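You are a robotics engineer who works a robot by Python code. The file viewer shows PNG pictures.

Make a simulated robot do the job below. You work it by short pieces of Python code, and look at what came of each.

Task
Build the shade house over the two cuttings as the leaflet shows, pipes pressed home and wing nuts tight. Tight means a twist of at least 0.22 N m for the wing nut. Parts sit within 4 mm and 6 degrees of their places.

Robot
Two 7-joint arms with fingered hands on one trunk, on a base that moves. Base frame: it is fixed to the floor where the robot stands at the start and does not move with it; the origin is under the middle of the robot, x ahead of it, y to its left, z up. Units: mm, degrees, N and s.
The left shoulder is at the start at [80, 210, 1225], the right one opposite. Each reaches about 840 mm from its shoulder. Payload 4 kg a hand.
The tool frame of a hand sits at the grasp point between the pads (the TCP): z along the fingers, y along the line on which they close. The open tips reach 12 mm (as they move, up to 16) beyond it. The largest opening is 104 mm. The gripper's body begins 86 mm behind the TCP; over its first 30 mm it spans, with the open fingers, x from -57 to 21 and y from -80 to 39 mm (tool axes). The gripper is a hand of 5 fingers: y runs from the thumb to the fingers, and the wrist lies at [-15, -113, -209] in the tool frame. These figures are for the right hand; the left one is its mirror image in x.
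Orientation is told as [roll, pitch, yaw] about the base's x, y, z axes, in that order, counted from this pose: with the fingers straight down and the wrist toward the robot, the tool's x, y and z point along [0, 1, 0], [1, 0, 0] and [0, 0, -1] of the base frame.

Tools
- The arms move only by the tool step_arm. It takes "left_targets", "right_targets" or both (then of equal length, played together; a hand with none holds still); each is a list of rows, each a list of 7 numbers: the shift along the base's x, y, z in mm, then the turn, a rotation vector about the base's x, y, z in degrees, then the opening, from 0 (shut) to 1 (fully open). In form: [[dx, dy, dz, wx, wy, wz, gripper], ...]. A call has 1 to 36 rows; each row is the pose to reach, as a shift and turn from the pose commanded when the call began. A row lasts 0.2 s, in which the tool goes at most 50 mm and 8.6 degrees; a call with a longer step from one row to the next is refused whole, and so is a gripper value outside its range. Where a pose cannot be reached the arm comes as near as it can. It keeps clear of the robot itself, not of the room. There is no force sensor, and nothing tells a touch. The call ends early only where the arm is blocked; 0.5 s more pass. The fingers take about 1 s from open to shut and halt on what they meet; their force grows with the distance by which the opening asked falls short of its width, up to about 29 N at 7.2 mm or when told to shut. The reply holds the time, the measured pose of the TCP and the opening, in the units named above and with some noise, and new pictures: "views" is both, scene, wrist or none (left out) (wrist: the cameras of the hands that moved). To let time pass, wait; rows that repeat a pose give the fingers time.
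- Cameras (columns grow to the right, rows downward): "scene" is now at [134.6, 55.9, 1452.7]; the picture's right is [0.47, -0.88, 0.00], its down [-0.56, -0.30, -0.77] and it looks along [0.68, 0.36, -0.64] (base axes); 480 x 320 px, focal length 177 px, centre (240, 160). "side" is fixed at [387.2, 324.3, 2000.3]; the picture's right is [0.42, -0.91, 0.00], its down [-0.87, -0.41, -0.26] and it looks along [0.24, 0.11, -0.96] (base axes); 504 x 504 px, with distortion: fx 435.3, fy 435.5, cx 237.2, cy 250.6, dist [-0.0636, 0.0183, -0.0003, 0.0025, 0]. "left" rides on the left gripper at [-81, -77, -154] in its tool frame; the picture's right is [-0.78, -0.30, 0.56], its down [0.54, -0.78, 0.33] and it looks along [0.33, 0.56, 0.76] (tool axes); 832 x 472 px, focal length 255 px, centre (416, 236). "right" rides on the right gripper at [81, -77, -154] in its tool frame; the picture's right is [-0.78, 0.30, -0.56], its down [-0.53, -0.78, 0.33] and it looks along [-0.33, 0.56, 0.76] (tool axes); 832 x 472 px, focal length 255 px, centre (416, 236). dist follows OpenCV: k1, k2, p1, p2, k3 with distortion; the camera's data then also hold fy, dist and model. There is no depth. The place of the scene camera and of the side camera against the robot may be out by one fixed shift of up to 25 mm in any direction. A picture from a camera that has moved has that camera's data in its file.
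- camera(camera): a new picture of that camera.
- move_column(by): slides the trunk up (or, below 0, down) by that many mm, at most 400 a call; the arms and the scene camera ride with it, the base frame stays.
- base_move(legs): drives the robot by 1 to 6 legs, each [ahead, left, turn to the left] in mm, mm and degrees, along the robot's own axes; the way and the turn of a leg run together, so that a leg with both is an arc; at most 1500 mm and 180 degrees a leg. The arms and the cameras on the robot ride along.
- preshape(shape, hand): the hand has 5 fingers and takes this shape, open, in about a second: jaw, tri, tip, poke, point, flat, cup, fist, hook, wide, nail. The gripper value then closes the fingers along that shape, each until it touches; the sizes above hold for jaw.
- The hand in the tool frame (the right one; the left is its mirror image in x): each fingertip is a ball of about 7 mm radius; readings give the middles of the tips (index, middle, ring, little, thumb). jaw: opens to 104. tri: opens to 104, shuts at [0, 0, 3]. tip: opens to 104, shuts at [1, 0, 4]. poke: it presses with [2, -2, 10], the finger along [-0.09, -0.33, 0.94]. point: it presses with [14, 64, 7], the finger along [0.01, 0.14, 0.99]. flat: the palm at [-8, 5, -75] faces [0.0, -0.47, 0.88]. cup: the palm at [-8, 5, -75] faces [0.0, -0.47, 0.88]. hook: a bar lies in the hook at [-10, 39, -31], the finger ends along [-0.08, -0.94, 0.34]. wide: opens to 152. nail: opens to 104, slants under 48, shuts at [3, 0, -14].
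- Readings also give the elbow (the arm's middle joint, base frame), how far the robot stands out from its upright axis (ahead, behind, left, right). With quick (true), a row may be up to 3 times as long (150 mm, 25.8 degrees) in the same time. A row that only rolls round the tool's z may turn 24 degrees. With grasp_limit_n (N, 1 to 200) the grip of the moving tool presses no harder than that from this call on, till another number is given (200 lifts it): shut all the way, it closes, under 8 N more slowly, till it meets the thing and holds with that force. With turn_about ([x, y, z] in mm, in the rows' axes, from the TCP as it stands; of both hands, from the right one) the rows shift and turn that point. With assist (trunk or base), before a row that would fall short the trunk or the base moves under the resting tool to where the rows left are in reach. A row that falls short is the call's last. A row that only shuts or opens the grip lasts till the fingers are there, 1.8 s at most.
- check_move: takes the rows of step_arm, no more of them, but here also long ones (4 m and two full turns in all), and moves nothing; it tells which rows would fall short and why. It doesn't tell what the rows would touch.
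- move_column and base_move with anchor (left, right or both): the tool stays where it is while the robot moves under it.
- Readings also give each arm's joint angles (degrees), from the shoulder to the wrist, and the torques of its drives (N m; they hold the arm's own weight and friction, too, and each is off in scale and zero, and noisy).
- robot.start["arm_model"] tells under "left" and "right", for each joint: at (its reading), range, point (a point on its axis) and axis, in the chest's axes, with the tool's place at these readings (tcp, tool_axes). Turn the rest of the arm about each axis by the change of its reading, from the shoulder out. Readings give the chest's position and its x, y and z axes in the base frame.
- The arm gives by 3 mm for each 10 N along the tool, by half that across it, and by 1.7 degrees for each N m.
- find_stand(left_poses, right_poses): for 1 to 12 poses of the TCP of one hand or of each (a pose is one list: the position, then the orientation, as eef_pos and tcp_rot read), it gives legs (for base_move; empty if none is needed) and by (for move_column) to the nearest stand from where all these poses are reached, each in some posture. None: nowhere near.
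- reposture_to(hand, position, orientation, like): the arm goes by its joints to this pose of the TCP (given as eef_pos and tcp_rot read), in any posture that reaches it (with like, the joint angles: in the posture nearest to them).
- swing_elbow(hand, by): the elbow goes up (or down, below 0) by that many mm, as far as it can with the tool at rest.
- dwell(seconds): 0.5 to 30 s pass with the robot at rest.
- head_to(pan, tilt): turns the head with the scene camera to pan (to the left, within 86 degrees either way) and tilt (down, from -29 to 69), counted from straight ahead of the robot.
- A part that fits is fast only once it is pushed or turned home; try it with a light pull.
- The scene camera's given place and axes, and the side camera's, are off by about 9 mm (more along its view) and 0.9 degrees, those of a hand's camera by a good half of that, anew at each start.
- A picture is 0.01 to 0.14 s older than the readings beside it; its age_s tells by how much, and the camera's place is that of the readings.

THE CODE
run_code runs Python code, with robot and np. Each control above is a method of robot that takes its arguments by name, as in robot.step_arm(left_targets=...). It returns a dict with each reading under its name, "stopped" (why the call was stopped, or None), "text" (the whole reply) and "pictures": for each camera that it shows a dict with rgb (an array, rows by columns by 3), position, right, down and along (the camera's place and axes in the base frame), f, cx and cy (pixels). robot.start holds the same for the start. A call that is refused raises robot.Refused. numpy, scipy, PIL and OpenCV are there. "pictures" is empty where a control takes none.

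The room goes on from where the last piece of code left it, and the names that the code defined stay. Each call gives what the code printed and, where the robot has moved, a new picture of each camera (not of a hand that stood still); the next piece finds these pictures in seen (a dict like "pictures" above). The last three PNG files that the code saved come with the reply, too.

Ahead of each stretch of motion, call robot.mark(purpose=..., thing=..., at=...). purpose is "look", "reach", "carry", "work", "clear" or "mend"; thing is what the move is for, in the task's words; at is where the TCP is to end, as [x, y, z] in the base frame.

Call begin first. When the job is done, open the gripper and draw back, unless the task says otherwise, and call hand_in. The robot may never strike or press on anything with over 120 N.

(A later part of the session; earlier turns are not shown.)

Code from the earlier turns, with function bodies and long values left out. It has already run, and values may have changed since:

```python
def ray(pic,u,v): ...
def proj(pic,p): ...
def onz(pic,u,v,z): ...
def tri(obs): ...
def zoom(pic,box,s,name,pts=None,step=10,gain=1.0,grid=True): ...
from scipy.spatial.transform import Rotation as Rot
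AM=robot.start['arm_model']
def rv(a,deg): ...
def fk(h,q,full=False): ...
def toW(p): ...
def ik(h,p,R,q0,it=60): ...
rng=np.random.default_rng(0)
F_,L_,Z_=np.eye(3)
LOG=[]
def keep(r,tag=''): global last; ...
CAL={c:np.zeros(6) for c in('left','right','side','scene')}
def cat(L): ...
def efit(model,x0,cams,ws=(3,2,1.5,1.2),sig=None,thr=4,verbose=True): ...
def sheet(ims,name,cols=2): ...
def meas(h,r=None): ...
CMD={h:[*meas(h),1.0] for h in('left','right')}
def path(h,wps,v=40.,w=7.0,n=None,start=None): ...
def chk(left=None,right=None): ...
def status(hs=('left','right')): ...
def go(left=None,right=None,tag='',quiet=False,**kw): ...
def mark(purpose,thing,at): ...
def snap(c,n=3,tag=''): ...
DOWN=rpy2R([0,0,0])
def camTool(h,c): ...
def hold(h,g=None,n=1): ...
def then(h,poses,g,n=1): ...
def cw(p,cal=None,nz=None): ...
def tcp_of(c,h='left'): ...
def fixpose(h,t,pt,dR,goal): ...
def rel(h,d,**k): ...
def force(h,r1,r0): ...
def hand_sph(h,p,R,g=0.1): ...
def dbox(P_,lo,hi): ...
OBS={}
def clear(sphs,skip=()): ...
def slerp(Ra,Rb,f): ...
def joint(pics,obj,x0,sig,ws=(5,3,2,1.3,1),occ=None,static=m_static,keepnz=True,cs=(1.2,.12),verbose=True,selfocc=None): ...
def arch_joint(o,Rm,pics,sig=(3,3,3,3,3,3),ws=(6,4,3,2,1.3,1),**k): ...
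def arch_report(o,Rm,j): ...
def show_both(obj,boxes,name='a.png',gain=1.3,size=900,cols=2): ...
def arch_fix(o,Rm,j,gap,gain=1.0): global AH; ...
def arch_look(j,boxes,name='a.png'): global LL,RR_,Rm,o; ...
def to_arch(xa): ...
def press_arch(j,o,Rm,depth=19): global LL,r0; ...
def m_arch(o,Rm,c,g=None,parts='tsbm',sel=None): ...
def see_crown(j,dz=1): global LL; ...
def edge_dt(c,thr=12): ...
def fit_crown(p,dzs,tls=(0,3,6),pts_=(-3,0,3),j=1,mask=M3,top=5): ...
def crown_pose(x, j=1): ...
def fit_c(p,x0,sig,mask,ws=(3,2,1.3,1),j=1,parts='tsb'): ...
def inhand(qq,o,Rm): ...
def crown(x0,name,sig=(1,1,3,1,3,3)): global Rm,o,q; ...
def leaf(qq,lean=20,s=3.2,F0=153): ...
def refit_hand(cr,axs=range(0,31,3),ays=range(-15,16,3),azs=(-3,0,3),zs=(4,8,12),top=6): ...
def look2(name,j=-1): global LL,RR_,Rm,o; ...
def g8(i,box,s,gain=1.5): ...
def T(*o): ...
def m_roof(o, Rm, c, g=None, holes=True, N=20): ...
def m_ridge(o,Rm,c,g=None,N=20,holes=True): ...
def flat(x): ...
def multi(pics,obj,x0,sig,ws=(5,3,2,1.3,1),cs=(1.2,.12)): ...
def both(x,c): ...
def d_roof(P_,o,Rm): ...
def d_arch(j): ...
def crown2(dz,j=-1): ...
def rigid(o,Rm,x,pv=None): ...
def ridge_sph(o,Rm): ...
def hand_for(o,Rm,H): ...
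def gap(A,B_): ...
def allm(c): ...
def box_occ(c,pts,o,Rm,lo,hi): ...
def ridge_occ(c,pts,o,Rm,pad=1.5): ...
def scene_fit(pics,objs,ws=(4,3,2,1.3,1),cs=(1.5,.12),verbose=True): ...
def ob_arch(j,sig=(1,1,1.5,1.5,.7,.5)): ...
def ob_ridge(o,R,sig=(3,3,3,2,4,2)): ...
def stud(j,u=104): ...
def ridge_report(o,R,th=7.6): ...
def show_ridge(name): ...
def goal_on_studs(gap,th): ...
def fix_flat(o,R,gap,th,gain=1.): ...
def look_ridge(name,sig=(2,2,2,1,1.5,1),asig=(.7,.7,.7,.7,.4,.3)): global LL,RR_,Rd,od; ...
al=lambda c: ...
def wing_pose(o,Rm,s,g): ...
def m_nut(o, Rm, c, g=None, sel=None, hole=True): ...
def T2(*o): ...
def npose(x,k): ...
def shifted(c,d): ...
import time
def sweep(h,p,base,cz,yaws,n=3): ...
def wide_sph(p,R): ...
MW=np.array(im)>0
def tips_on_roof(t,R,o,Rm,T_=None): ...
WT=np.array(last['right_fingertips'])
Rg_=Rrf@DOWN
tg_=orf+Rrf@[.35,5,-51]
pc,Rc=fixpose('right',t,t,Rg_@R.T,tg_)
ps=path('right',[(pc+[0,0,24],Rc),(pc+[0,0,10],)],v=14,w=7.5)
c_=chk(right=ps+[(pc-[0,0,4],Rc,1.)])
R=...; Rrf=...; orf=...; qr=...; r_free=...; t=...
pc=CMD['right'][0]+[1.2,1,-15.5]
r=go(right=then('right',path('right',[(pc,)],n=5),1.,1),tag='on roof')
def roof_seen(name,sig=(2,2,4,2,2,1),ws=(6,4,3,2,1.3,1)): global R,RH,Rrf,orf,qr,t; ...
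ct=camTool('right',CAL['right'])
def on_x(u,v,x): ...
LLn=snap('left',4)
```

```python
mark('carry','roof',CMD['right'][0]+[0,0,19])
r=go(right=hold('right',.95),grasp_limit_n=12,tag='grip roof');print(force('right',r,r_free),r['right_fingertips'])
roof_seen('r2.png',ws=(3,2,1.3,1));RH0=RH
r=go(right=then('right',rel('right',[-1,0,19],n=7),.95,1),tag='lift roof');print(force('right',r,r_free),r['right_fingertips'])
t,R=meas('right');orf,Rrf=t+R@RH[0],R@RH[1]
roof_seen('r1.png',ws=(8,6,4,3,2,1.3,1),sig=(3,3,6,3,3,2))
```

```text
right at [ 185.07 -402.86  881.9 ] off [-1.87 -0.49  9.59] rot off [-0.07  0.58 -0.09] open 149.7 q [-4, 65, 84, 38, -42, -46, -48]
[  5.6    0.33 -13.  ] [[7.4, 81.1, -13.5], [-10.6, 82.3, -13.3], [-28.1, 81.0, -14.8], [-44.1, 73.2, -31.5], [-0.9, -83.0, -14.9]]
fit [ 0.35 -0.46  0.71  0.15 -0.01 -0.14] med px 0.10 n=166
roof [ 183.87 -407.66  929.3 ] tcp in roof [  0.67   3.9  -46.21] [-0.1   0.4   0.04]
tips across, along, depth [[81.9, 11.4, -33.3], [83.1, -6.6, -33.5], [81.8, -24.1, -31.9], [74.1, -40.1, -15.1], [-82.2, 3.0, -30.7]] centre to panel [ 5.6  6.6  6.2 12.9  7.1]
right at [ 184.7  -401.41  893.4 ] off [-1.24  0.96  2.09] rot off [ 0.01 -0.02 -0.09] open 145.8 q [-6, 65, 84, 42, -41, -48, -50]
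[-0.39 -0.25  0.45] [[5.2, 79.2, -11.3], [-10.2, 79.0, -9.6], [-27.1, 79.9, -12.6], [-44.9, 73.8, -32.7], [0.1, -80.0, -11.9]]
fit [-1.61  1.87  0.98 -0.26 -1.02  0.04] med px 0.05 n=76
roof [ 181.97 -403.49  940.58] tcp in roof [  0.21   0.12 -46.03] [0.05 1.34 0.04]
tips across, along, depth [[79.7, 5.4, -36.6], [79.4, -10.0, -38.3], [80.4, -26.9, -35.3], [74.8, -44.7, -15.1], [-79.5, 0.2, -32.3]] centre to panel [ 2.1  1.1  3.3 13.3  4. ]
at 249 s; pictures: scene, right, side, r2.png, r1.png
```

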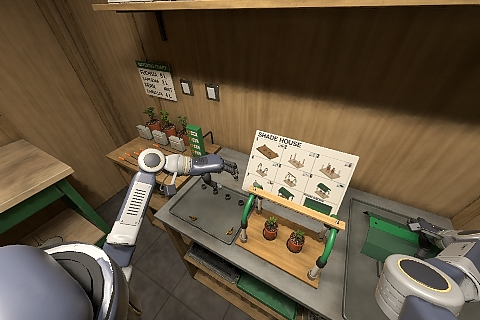

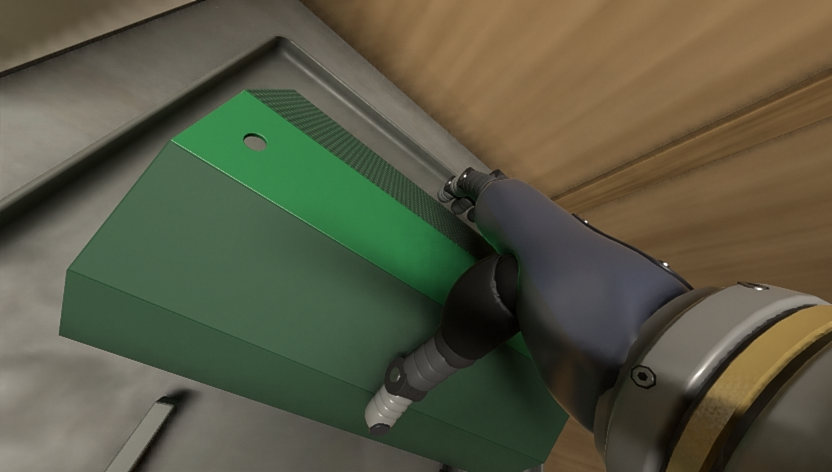

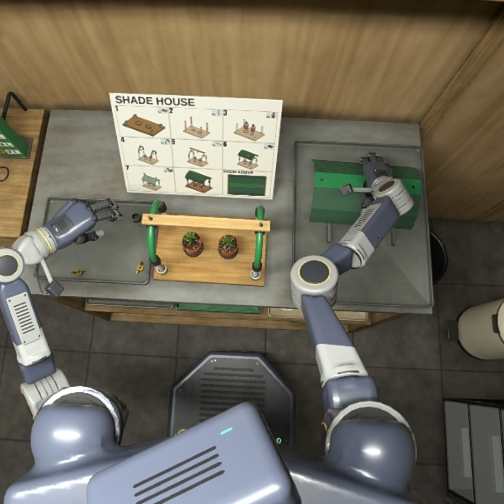

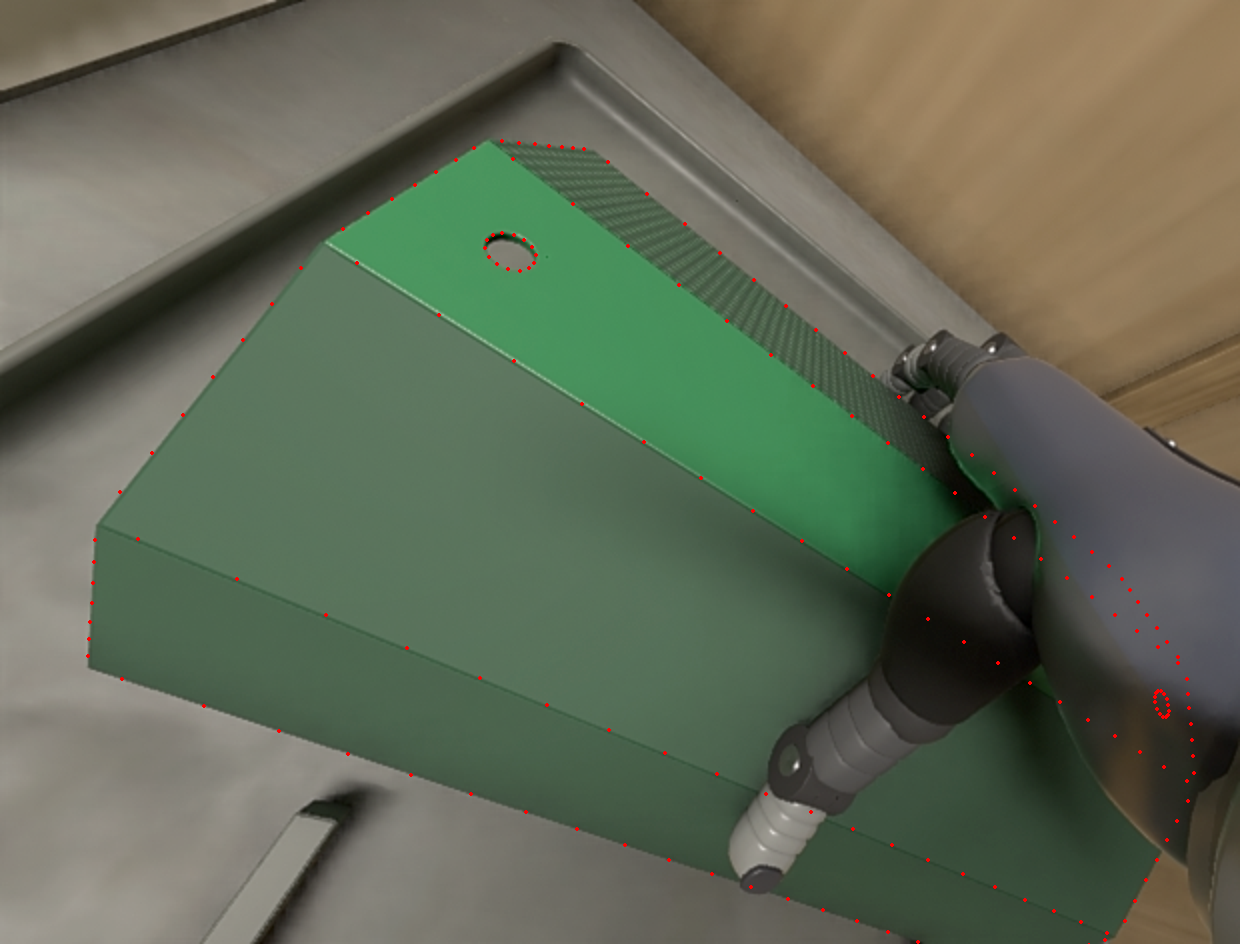

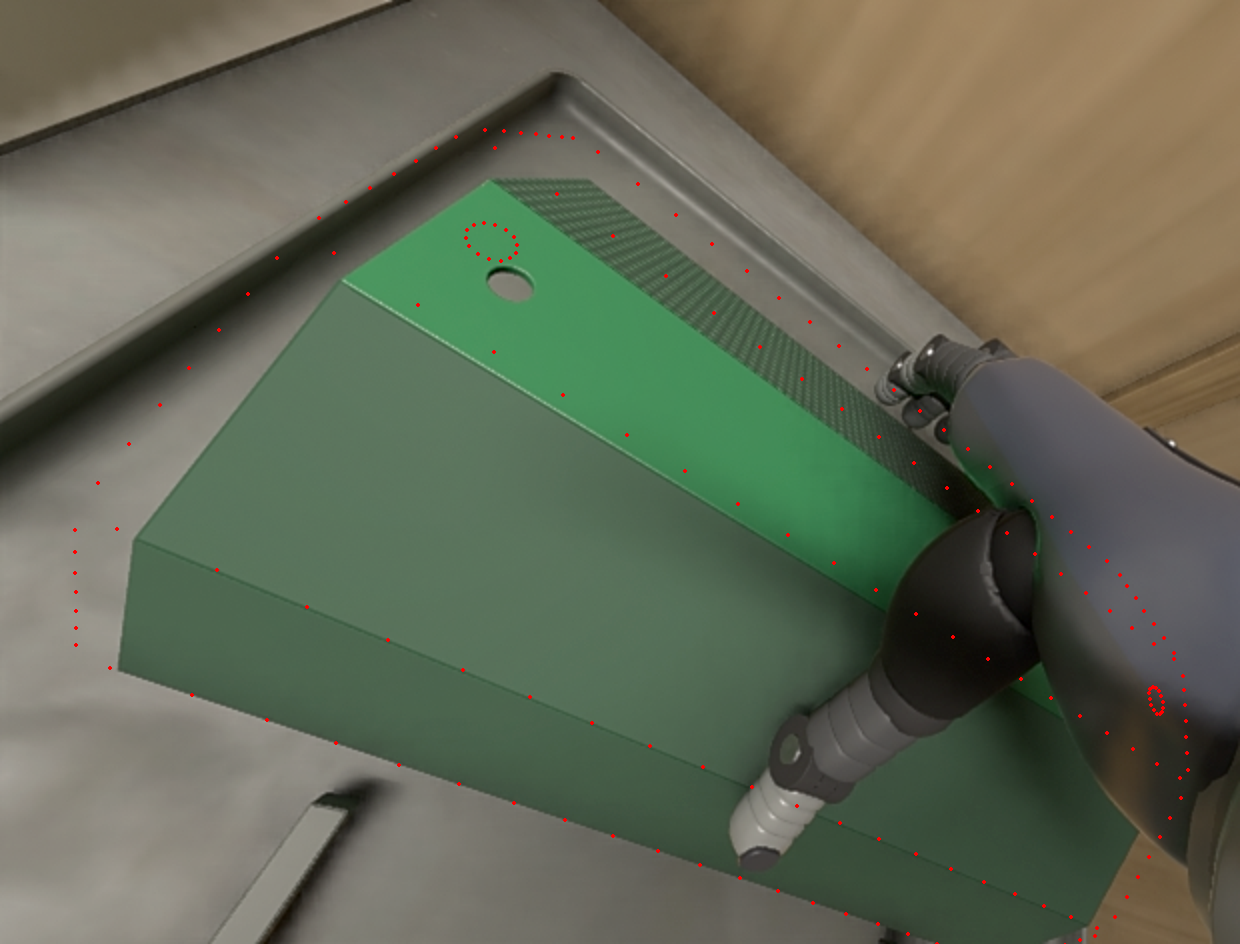

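```python
orf,Rrf=np.array([183.7,-407.3,929.]),rv(Z_,-1.8)
roof_seen(None,ws=(5,4,3,2,1.3,1),sig=(3,3,3,.3,.3,1))
sd=snap('side',6);sc=snap('scene',6)
zoom(sd,(250,60,504,504),3,'r1.png',gain=1.4,step=20)
zoom(LOG[206],(0,0,832,300),2.2,'r2.png',gain=1.5,step=40)
zoom(LOG[186],(250,0,832,320),3,'r3.png',gain=1.5,step=20)
```

```text
fit [-0.8  -0.48  0.62 -0.12  0.03  0.11] med px 0.10 n=182
roof [ 182.9  -407.78  929.62] tcp in roof [  0.32   4.37 -35.04] [ 0.01 -0.11  0.02]
tips across, along, depth [[79.5, 9.6, -23.6], [79.3, -5.8, -25.3], [80.2, -22.7, -22.3], [74.1, -40.5, -2.2], [-79.7, 4.4, -23.3]] centre to panel [ 8.5  7.2  9.9 24.1  8.9]
at 249 s; pictures: r1.png, r2.png, r3.png
```

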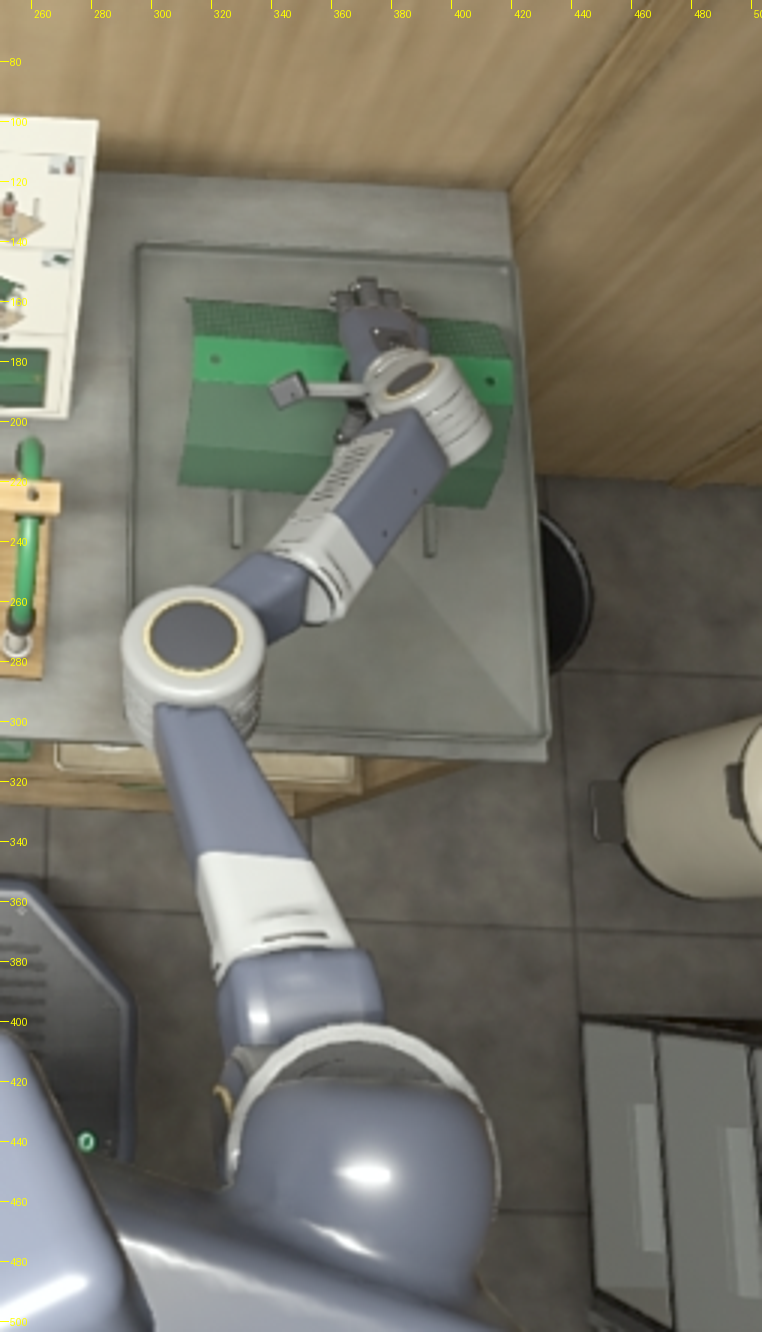

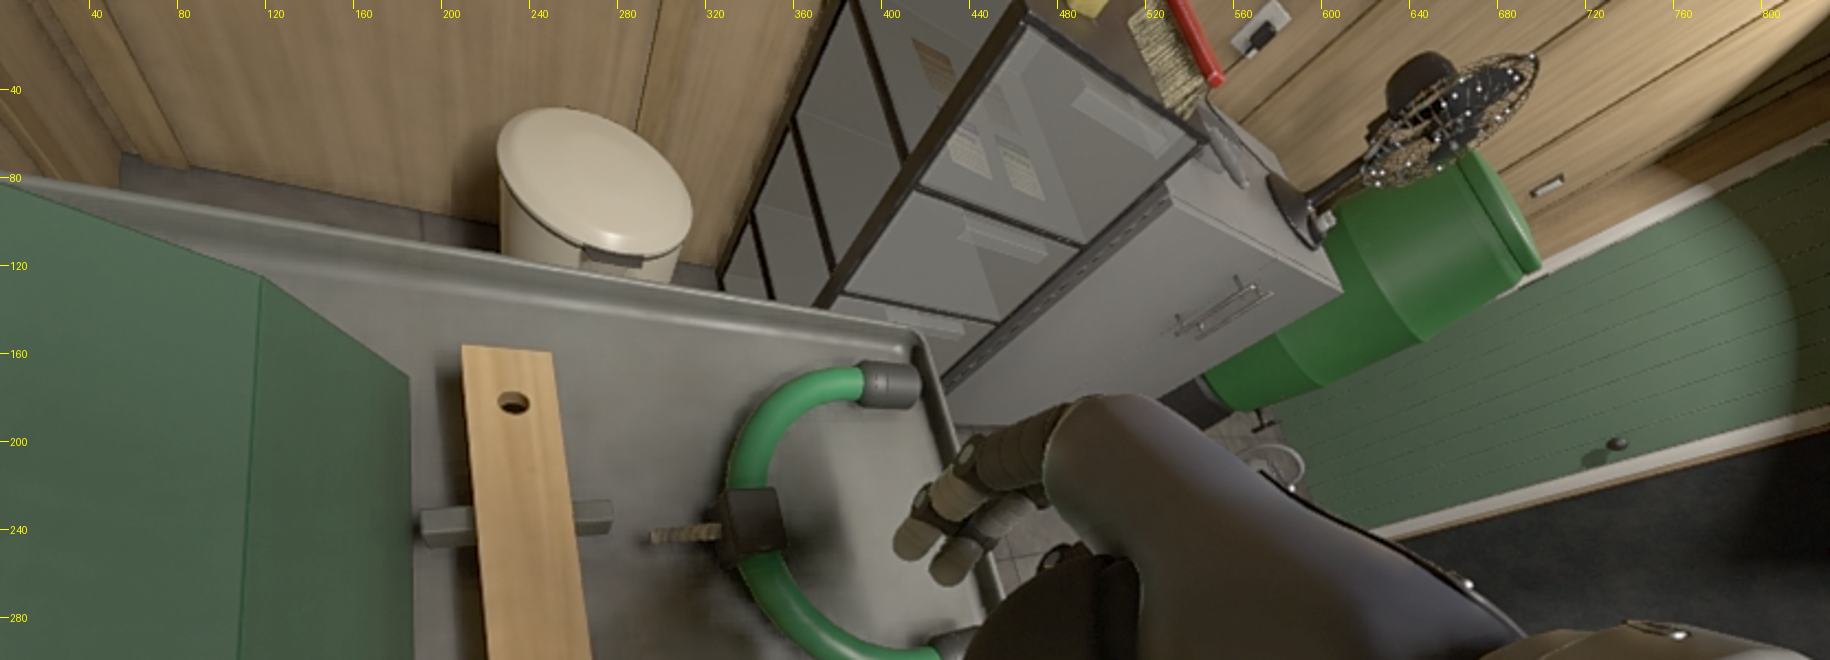

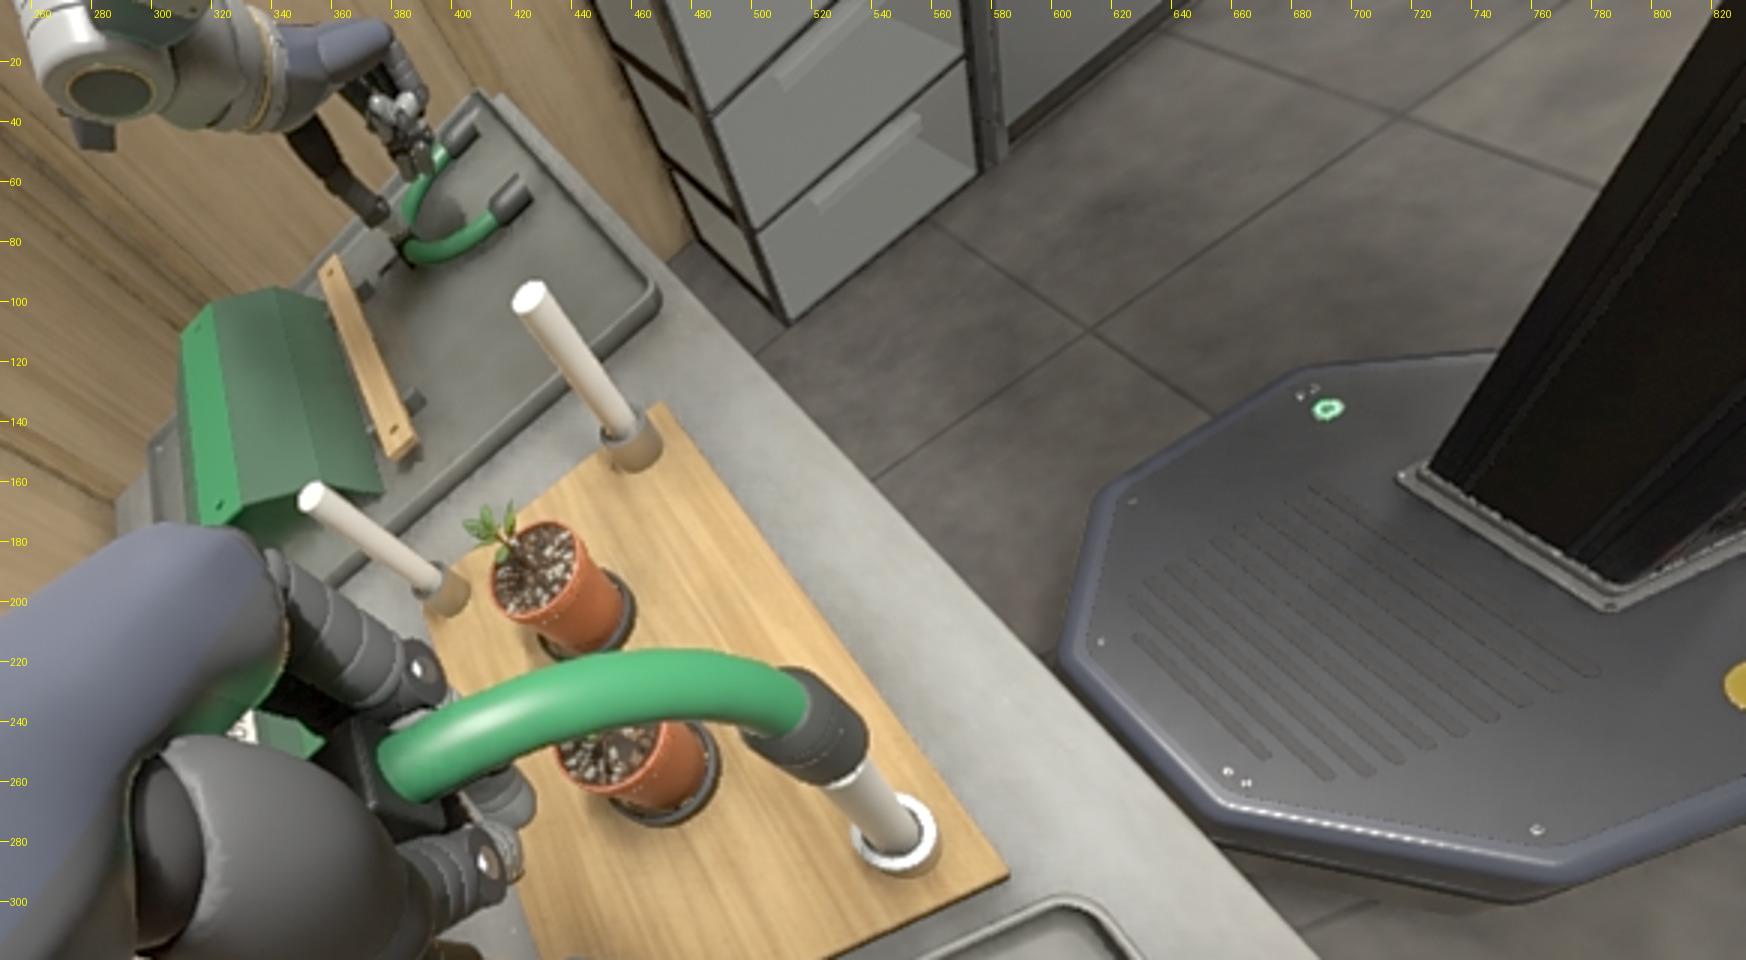

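```python
cs=cw(sd);c186=cw(LOG[186]);c206=cw(LOG[206])
print('cabinet foot',onz(cs,444,399,0),onz(c186,512,108,0),'pedal',onz(cs,447,330,30),'wall foot',onz(cs,430,218,0),'bucket',onz(cs,447,258,300))
print('bench corner',onz(cs,431.5,313,855),onz(cs,418.5,123,855),'shelf',onz(cs,348,332,0),onz(cs,348,332,100),onz(cs,300,330,200))
print('base',onz(cs,258,352,150),onz(cs,294,400,150),onz(cs,258,352,250))
for z in (865,870,875): print(z,'rim from 206',onz(c206,240,113,z),onz(c206,120,96,z),'side',onz(cs,426,200,z),onz(cs,293,200,z))
print('tray corner',tri([(cw(LOG[12]),453.5,117),(cw([x for x in LOG if x.get('tag')=='at roof'][-1]),280,33)]))
print('shut-ish joints: thumb IP',on_x(404,312,9),'index DIP',on_x(414,239.5,7+8),'index PIP',on_x(437,218,7+9))
zoom(LOG[206],(200,90,300,140),12,'r1.png',gain=1.5)
zoom(LOG[211],(385,170,545,360),6,'r2.png',gain=1.8,pts=proj(ct,np.array(LOG[211]['rd']['right_fingertips'])))
```

```text
cabinet foot [ -412.89 -1004.73     0.  ] [ -411.87 -1009.81     0.  ] pedal [ -109.07 -1023.08    30.  ] wall foot [ 439.24 -991.26    0.  ] bucket [ 155.97 -915.87  300.  ]
bench corner [-152.54 -593.88  855.  ] [ 423.2  -593.31  855.  ] shelf [-135.64 -576.93    0.  ] [-144.71 -552.5   100.  ] [-155.17 -329.71  200.  ]
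base [-251.02 -162.25  150.  ] [-436.28 -316.97  150.  ] [-254.64 -158.07  250.  ]
865 rim from 206 [  47.04 -603.66  865.  ] [ 114.17 -599.82  865.  ] side [ 168.11 -594.33  865.  ] [ 147.57 -214.68  865.  ]
870 rim from 206 [  47.55 -599.31  870.  ] [ 113.08 -595.55  870.  ] side [ 165.99 -592.11  870.  ] [ 145.54 -214.12  870.  ]
875 rim from 206 [  48.07 -594.95  875.  ] [ 111.98 -591.29  875.  ] side [ 163.88 -589.9   875.  ] [ 143.52 -213.55  875.  ]
tray corner (array([ 328.78, -219.43,  872.9 ]), [0.4, 0.4])
shut-ish joints: thumb IP [  9.   -31.03 -18.53] index DIP [15.   24.77 -6.91] index PIP [ 16.    32.19 -32.73]
at 249 s; pictures: r1.png, r2.png
```

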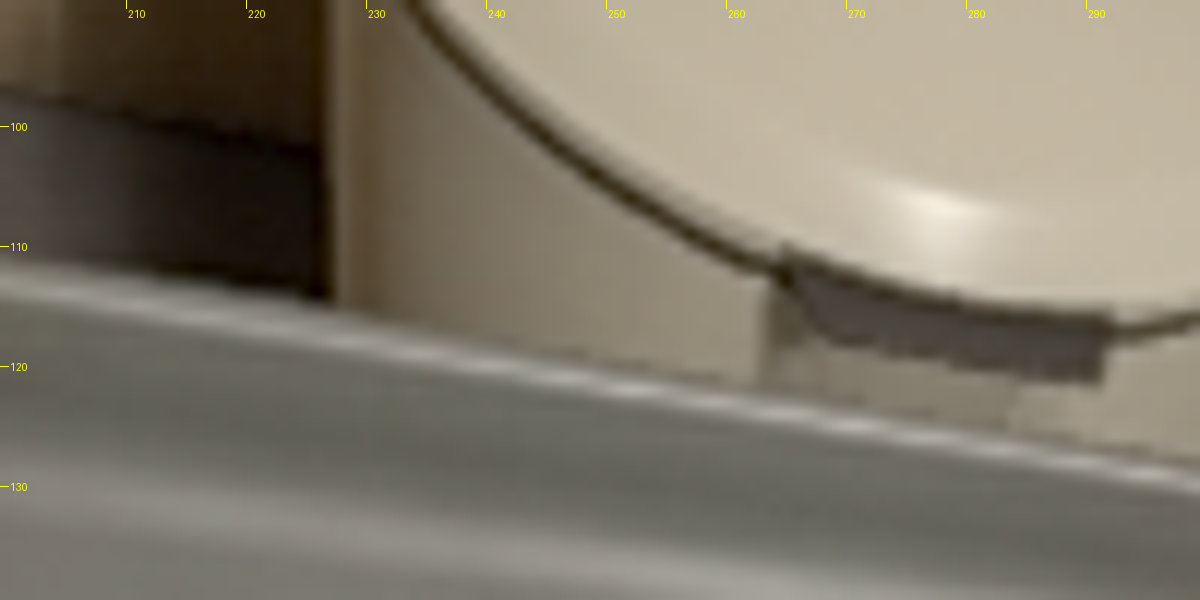

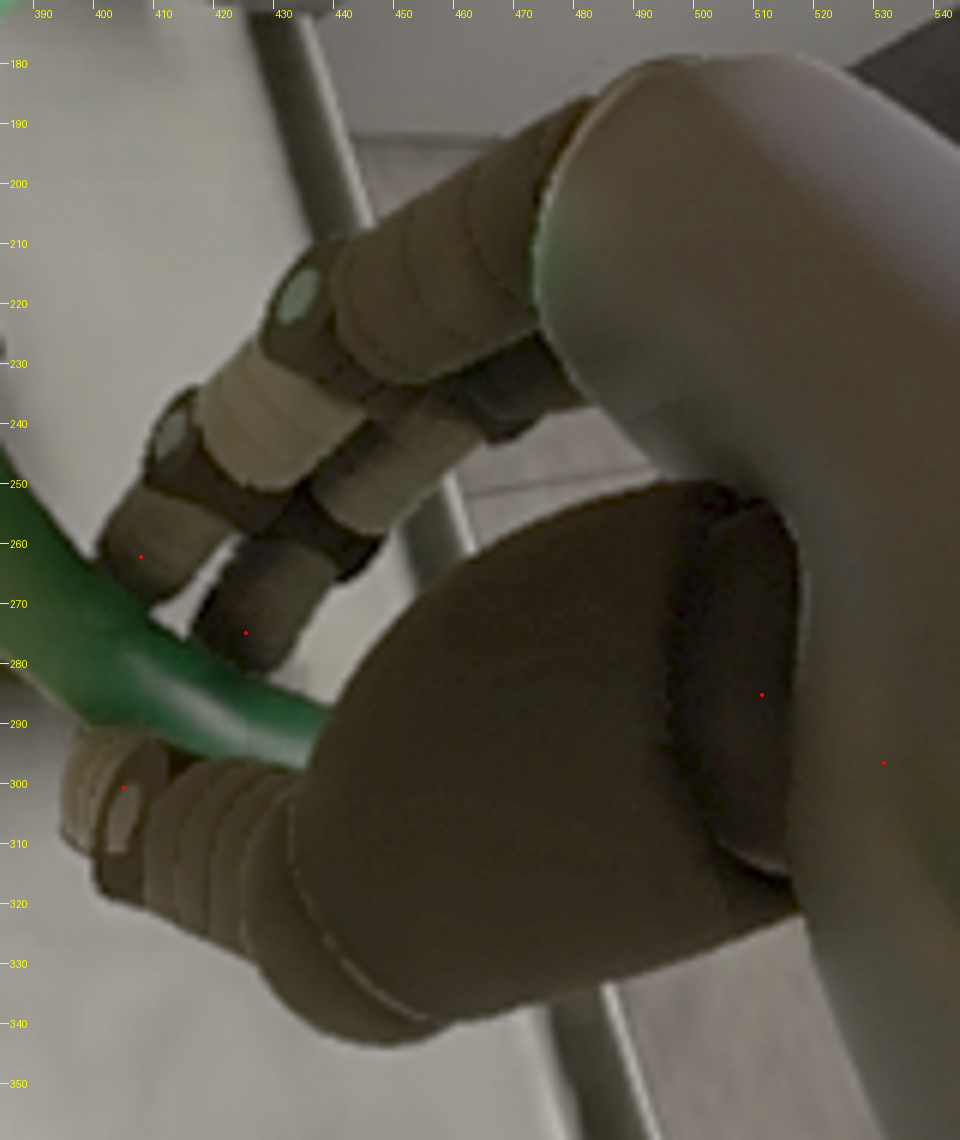

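```python
def swivel(h,pw,Rw,base,cz,n=14,steps=25):
    """postures along the elbow's free swing: (margin,q,elbow,wrist)"""
    Rb=rv(Z_,base[2]);o_=np.array([base[0],base[1],cz]);p=Rb.T@(np.array(pw,float)-o_);R=Rb.T@Rw;rg=np.array(AM[h]['range']);out=[]
    for i in range(n):
        q0=np.array([0,60,0,80,0,-40,0])+rng.normal(0,1,7)*[40,30,60,20,70,40,70];q,ok=ik(h,p,R,np.clip(q0,rg[:,0],rg[:,1]),40)
        if not ok: continue
        mg=lambda q:min((q-rg[:,0]).min(),(rg[:,1]-q).min())
        for k in range(steps):
            T,RR,pts,ax=fk(h,q,True);J=np.r_[np.cross(ax,T-pts).T/300,ax.T];nv=np.linalg.svd(J)[2][-1];bst=None
            for s in(6,-6):
                q2,ok=ik(h,p,R,np.clip(q+s*nv,rg[:,0],rg[:,1]),5)
                if ok and mg(q2)>mg(q)+.1: bst=q2
            if bst is None: break
            q=bst
        pts=fk(h,q,True)[2];out.append((round(mg(q)),q.round().astype(int),(Rb@pts[3]+o_).round(),(Rb@pts[5]+o_).round()))
    return sorted(out,key=lambda a:-a[0])
def gable(e,o,Rm,a=-42,rho=30,gam=35,psi=0,ins=11):
    """TCP pose for a pinch on the front upper panel at end e (+1 left); thumb on top"""
    n=np.array([-np.sin(np.radians(rho)),0,np.cos(np.radians(rho))]);up=np.array([n[2],0,-n[0]])
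    d=-e*L_*np.cos(np.radians(psi))+up*np.sin(np.radians(psi));g=np.radians(gam)
    z=d*np.cos(g)-n*np.sin(g);y=-n*np.cos(g)-d*np.sin(g);R=np.c_[np.cross(y,z),y,z]
    P0=np.array([a,e*(145.2-ins),-(abs(a)-21.9)*.5747])-n*1.0
    # the fingertips' middles (about (0,8,3.5)) lie ins from the edge, 7 under the panel
    p=P0-n*7.5-R@[0,8,3.5];return o+Rm@p,Rm@R
t0=time.time()
ofin=np.array([-5.3,8.6,1091.]);Rfin=rv(Z_,-.55)
for psi in (0,20):
    print('psi',psi)
    for nm,h,e,o_,R_,base,cz in [('pickR','right',-1,orf,Rrf,(-500,-440,0),1300),('dragR','right',-1,orf+[0,-100,35],Rrf,(-500,-440,0),1300),('pickL','left',1,orf+[0,-100,0],Rrf,(-500,-440,0),1300),
        ('upR','right',-1,np.array([20,-480,1140]),Rfin,(-500,-440,0),1300),('upL','left',1,np.array([20,-480,1140]),Rfin,(-500,-440,0),1300),
        ('putR','right',-1,ofin,Rfin,(-560,-40,0),1300),('putL','left',1,ofin,Rfin,(-560,-40,0),1300),('putR','right',-1,ofin+[0,0,50],Rfin,(-560,-40,0),1400),('putL','left',1,ofin+[0,0,50],Rfin,(-560,-40,0),1400)]:
        p,R=gable(e,o_,R_,psi=psi);s=swivel(h,p,R,base,cz,n=5);print(nm,cz,p.round(),s[0] if s else None)
print(time.time()-t0)
```

```text
psi 0
pickR 1300 [ 137. -539.  918.] (52, array([-38,  62,  93,  66, -31, -63,  43]), array([-226., -473., 1159.]), array([  15., -641., 1096.]))
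dragR 1300 [ 137. -639.  953.] (57, array([  48,   64,  -89,   67, -107,   48,  -76]), array([-257., -865., 1167.]), array([  14., -741., 1131.]))
pickL 1300 [ 145. -374.  918.] (59, array([ 25,  46, -60,  61,  46, -55, 105]), array([-240., -129., 1085.]), array([  29., -264., 1095.]))
upR 1300 [ -23. -612. 1129.] (32, array([ 67,  65, -72, 115,  69, -82, 126]), array([-333., -908., 1169.]), array([-144., -717., 1305.]))
upL 1300 [ -21. -347. 1129.] (31, array([ 52,  65, -72, 116,  61, -83, 139]), array([-273.,   -6., 1171.]), array([-139., -240., 1305.]))
putR 1300 [ -49. -123. 1080.] (35, array([-58,  89,  99, 109, -51, -79,  29]), array([-342.,   13., 1300.]), array([-169., -229., 1256.]))
putL 1300 [ -46.  141. 1080.] (41, array([ 66,  63, -79, 106,  67, -72, 118]), array([-394.,  420., 1163.]), array([-165.,  249., 1256.]))
putR 1400 [ -49. -123. 1130.] (41, array([ 51,  50, -81, 106,  45, -74, 131]), array([-355., -442., 1205.]), array([-169., -229., 1306.]))
putL 1400 [ -46.  141. 1130.] (40, array([ 67,  48, -77, 103,  56, -75, 109]), array([-413.,  379., 1198.]), array([-165.,  249., 1306.]))
psi 20
pickR 1300 [ 137. -539.  919.] (52, array([-34,  33,  50,  71,   1, -63,  88]), array([-304., -554., 1042.]), array([ -15., -629., 1078.]))
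dragR 1300 [ 137. -639.  954.] (57, array([ 45,  40, -58,  74,  44, -58, 115]), array([-305., -794., 1062.]), array([ -15., -729., 1113.]))
pickL 1300 [ 145. -374.  918.] (58, array([  8,  30, -22,  67,  23, -57, 113]), array([-291., -206., 1031.]), array([  -2., -275., 1077.]))
upR 1300 [ -23. -612. 1129.] (25, array([-48,  96,  96, 122, -53, -90,  29]), array([-240., -416., 1334.]), array([-174., -706., 1288.]))
upL 1300 [ -20. -347. 1129.] (25, array([  51,   51,  -69,  122, -135,   89,  -25]), array([-291.,  -43., 1108.]), array([-170., -251., 1288.]))
putR 1300 [ -48. -124. 1080.] (33, array([-66,  76,  96, 114, -37, -81,  54]), array([-381.,   22., 1231.]), array([-199., -217., 1239.]))
putL 1300 [ -46.  142. 1080.] (35, array([ 70,  53, -78, 112,  55, -73, 137]), array([-419.,  397., 1116.]), array([-195.,  238., 1239.]))
putR 1400 [ -48. -124. 1130.] (36, array([-64,  80, 109, 111, -33, -71,  43]), array([-368.,   22., 1357.]), array([-199., -217., 1289.]))
putL 1400 [ -46.  142. 1130.] (36, array([ 67,  29, -66, 109,  40, -79, 118]), array([-445.,  301., 1134.]), array([-195.,  238., 1289.]))
5.503730297088623
at 249 s; pictures: none, as the robot has not moved
```

```python
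t0=time.time()
for base in [(-520,-250,0),(-520,-320,0)]:
    print(base)
    for nm,o_,R_,hs in [('pick',orf,Rrf,'R'),('drag',orf+[0,-100,35],Rrf,'R'),('pick',orf+[0,-100,0],Rrf,'L'),('up',np.array([40,-450,1130]),Rfin,'LR'),('mid',np.array([0,-220,1160]),Rfin,'LR'),('over',ofin+[0,0,45],Rfin,'LR'),('put',ofin,Rfin,'LR')]:
        for k in hs:
            h,e=(('left',1),('right',-1))[k=='R'];p,R=gable(e,o_,R_);s=swivel(h,p,R,base,1300,n=4,steps=14);print(' ',nm,k,[(x[0],x[1].tolist(),x[2].tolist()) for x in s[:1]])
    for cz in(1300,1400):
        for nm,p in(('L',[-4,133,1103]),('R',[-6,-116,1103])): print(cz,nm,[(lambda s:s[0][0] if s else -1)(swivel('left',p,rv(Z_,y)@DOWN,base,cz,n=2,steps=12)) for y in range(-150,151,30)])
    print('n1',[(lambda s:s[0][0] if s else -1)(swivel('left',[-90,367,866],rv(Z_,y)@DOWN,base,1300,n=3,steps=8)) for y in (13,-77,103)])
print(time.time()-t0)
```

```text
(-520, -250, 0)
  pick R [(46, [35, 46, -32, 48, 47, -65, 69], [-281.0, -587.0, 1079.0])]
  drag R [(32, [48, 79, -114, 34, -43, 47, -126], [-257.0, -694.0, 1250.0])]
  pick L [(33, [-43, 74, 110, 35, -70, -37, 72], [-243.0, -253.0, 1222.0])]
  up L [(32, [-75, 77, 79, 98, -51, -81, 65], [-387.0, -329.0, 1228.0])]
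  up R [(29, [74, 63, -61, 91, 76, -86, 92], [-386.0, -718.0, 1152.0])]
  mid L [(33, [65, 69, -70, 114, 73, -82, 127], [-341.0, 218.0, 1190.0])]
  mid R [(30, [53, 72, -72, 117, 66, -82, 142], [-289.0, -701.0, 1201.0])]
  over L [(24, [82, 62, -58, 88, 81, -91, 80], [-424.0, 219.0, 1153.0])]
  over R [(38, [9, 86, -86, 99, -123, 76, -2], [-150.0, -528.0, 1278.0])]
  put L [(25, [82, 55, -57, 88, 74, -90, 76], [-426.0, 196.0, 1118.0])]
  put R [(26, [-81, 50, 58, 98, -33, -88, 95], [-424.0, -240.0, 1098.0])]
1300 L [-1, 1, 22, 25, 35, 35, 42, 46, 41, 31, 16]
1300 R [14, 27, 31, 45, 45, 36, 40, 40, 28, 19, 7]
1400 L [2, 10, 31, 40, 33, 40, 50, 47, 51, 38, 13]
1400 R [19, 24, 34, 55, 45, 32, 40, 19, 40, 27, 14]
n1 [44, -1, 46]
(-520, -320, 0)
  pick R [(54, [38, 47, -54, 56, 54, -58, 86], [-284.0, -674.0, 1087.0])]
  drag R [(47, [50, 73, -98, 49, -74, 45, -105], [-273.0, -766.0, 1215.0])]
  pick L [(44, [-42, 71, 103, 46, -52, -46, 58], [-245.0, -318.0, 1206.0])]
  up L [(35, [-69, 87, 89, 104, -55, -80, 47], [-353.0, -399.0, 1286.0])]
  up R [(35, [72, 66, -70, 100, -104, 79, -74], [-376.0, -796.0, 1172.0])]
  mid L [(32, [75, 70, -69, 109, 80, -81, 113], [-388.0, 163.0, 1192.0])]
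  mid R [(30, [-73, 94, 87, 115, -62, -83, 42], [-372.0, -241.0, 1319.0])]
  over L [(24, [83, 69, -59, 74, 87, -90, 68], [-428.0, 165.0, 1184.0])]
  over R [(27, [-80, 59, 51, 87, -42, -87, 104], [-415.0, -281.0, 1137.0])]
  put L [(25, [82, 61, -56, 73, -101, 90, -116], [-424.0, 145.0, 1145.0])]
  put R [(24, [-83, 55, 57, 86, 140, 81, -76], [-430.0, -291.0, 1121.0])]
1300 L [-1, -1, 10, 32, 34, 34, 37, 23, 43, 32, 14]
1300 R [10, 12, 32, 44, 46, 28, 28, 43, -1, -1, 5]
1400 L [-1, -1, 13, 20, 37, 16, 41, 28, 46, 18, 22]
1400 R [11, 29, 44, 22, 46, 42, 45, 46, 26, 28, 18]
n1 [26, -1, 32]
17.636454105377197
at 249 s; pictures: none, as the robot has not moved
```

```python
OBS['roof']=lambda P_:d_roof(P_,orf,Rrf)
OBS['rim']=lambda P_:np.minimum(dbox(P_,[-130,-597,0],[330,-588,873]),dbox(P_,[-130,-222,0],[330,-212,873]))
GA=dict(a=-39,ins=10)
PgR,RgR=gable(-1,orf,Rrf,**GA);PgL,RgL=gable(1,orf+[0,-100,0],Rrf,**GA);print(PgR,PgL)
DB=np.array([-35,-370,0.])
hR=np.array([130,-610,1020.]);hL=np.array([110,-300,1140.])
p0,R0_,_=CMD['right']
PR=path('right',[(p0+[0,0,30],None,1.),(p0+[-5,25,85],slerp(R0_,RgR,.1),.8),(hR-DB,RgR,.3)],v=30)
p0,R0_,_=CMD['left']
PL=path('left',[(p0+[0,5,45],slerp(R0_,RgL,.1)),([40,190,1185],slerp(R0_,RgL,.55)),(hL-DB,RgL,.3)],v=35,w=8)
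N=max(len(PL),len(PR));print(len(PL),len(PR));p0,R0_,_=CMD['right']
PR=path('right',[(p0+[0,0,30],None,1.),(p0+[-5,25,85],slerp(R0_,RgR,.1),.8),(hR-DB,RgR,.3)],n=N)
clear([hand_sph('left',*x) for x in PL]);clear([wide_sph(p,R_) if g>.55 else hand_sph('right',p,R_,g*1.46) for p,R_,g in PR[3:]])
print('ride');clear([hand_sph('left',hL-DB*s,RgL,.3) for s in np.linspace(0,1,12)]);clear([hand_sph('right',hR-DB*s,RgR,.45) for s in np.linspace(0,1,12)])
print([round(gap(hand_sph('left',*a),hand_sph('right',b[0],b[1],.8))) for a,b in zip(PL,PR)])
chk(left=PL,right=PR)
```

```text
[ 139.95 -540.07  920.15] [ 147.82 -373.23  919.57]
18 17
{'ridge': (56, 0, 0)}
{'roof': (51, 4, 0)}
ride
{'archR': (58, 3, 4)}
{'roof': (57, 8, 0)}
[508, 508, 499, 493, 487, 479, 472, 465, 458, 448, 435, 417, 388, 358, 328, 298, 274, 263]
every row is in reach
left fingertips at the last pose, as now bent (base frame): [[774.0, 660.0, 1123.0], [759.0, 655.0, 1113.0], [707.0, 663.0, 1161.0], [694.0, 663.0, 1161.0], [755.0, 615.0, 1163.0]]
right fingertips at the last pose, as now bent (base frame): [[943.0, 320.0, 975.0], [929.0, 316.0, 966.0], [917.0, 308.0, 959.0], [899.0, 288.0, 964.0], [845.0, 381.0, 1085.0]]
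at 249 s; pictures: scene, side
```

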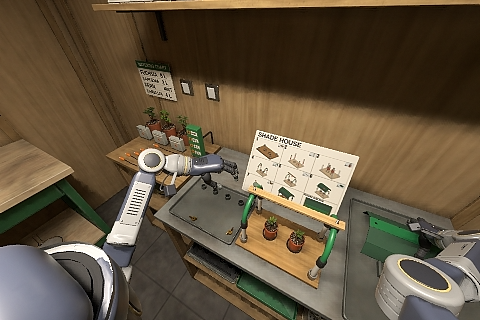

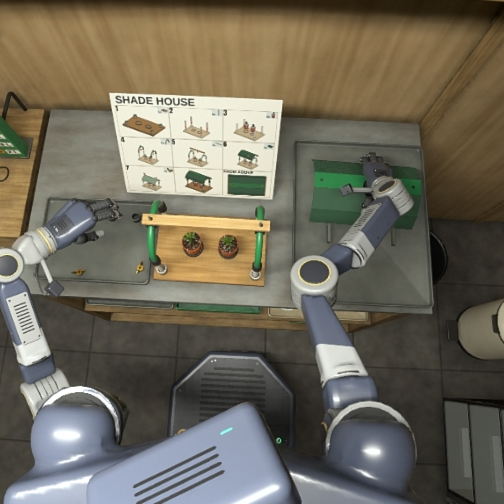

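```python
mark('mend','roof',PR[-1][0])
r=go(left=PL,right=PR,tag='hands for roof')
rb=dict(last)
if not r['stopped']:
    mark('reach','roof',hR)
    r=keep(robot.base_move(legs=[[-35,-370,0]]),'base at roof');print(r['stopped'],r['robot x, y, heading'],toW(r['chest position']))
    def ride(rb,r):
        x0,y0,h0=rb['robot x, y, heading'];x1,y1,h1=r['robot x, y, heading'];Q=rv(Z_,h1-h0);a=toW([x0,y0,0]);b=toW([x1,y1,0])
        for h in CMD: CMD[h][0]=b+Q@(CMD[h][0]-a);CMD[h][1]=Q@CMD[h][1]
    ride(rb,r);status()
    r=keep(robot.preshape(shape='tri',hand='right'),'tri');CMD['right'][2]=1.;print(r['right_opening'],toW(r['left_elbow']),toW(r['right_elbow']))
    LL=snap('left',4);RR_=snap('right',4)
    sheet([zoom(c,(0,0,832,472),1.5,None,pts=proj(c,m_roof(orf,Rrf,c)[0]),grid=False,gain=1.3) for c in (cw(LL),cw(RR_))],'r1.png',cols=1)
```

```text
left at [ 146.81   69.38 1141.5 ] off [ 1.81 -0.62  1.5 ] rot off [-0.25  0.16 -0.  ] open 30.0 q [31, 67, -50, 74, 59, -84, 109]
right at [ 163.69 -239.42 1021.2 ] off [-1.31  0.58  1.2 ] rot off [ 0.07  0.43 -0.22] open 46.2 q [-25, 85, 104, 68, -55, -69, 33]
None [326.1, -94.6, 23.2] [-530.6  -446.99 1298.  ]
left at [ 114.8  -304.86 1141.5 ] off [-1.16 -0.5   1.5 ] rot off [-0.05  0.09 -0.07] open 31.5 q [31, 67, -50, 74, 59, -84, 109]
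right at [ 134.7  -613.71 1021.  ] off [-3.43  0.5   1.  ] rot off [0.15 0.49 0.28] open 46.2 q [-25, 85, 104, 68, -55, -69, 33]
96.6 [-238.91  -75.49 1169.1 ] [-189.86 -507.19 1275.4 ]
at 258 s; pictures: scene, right, left, side, r1.png
```

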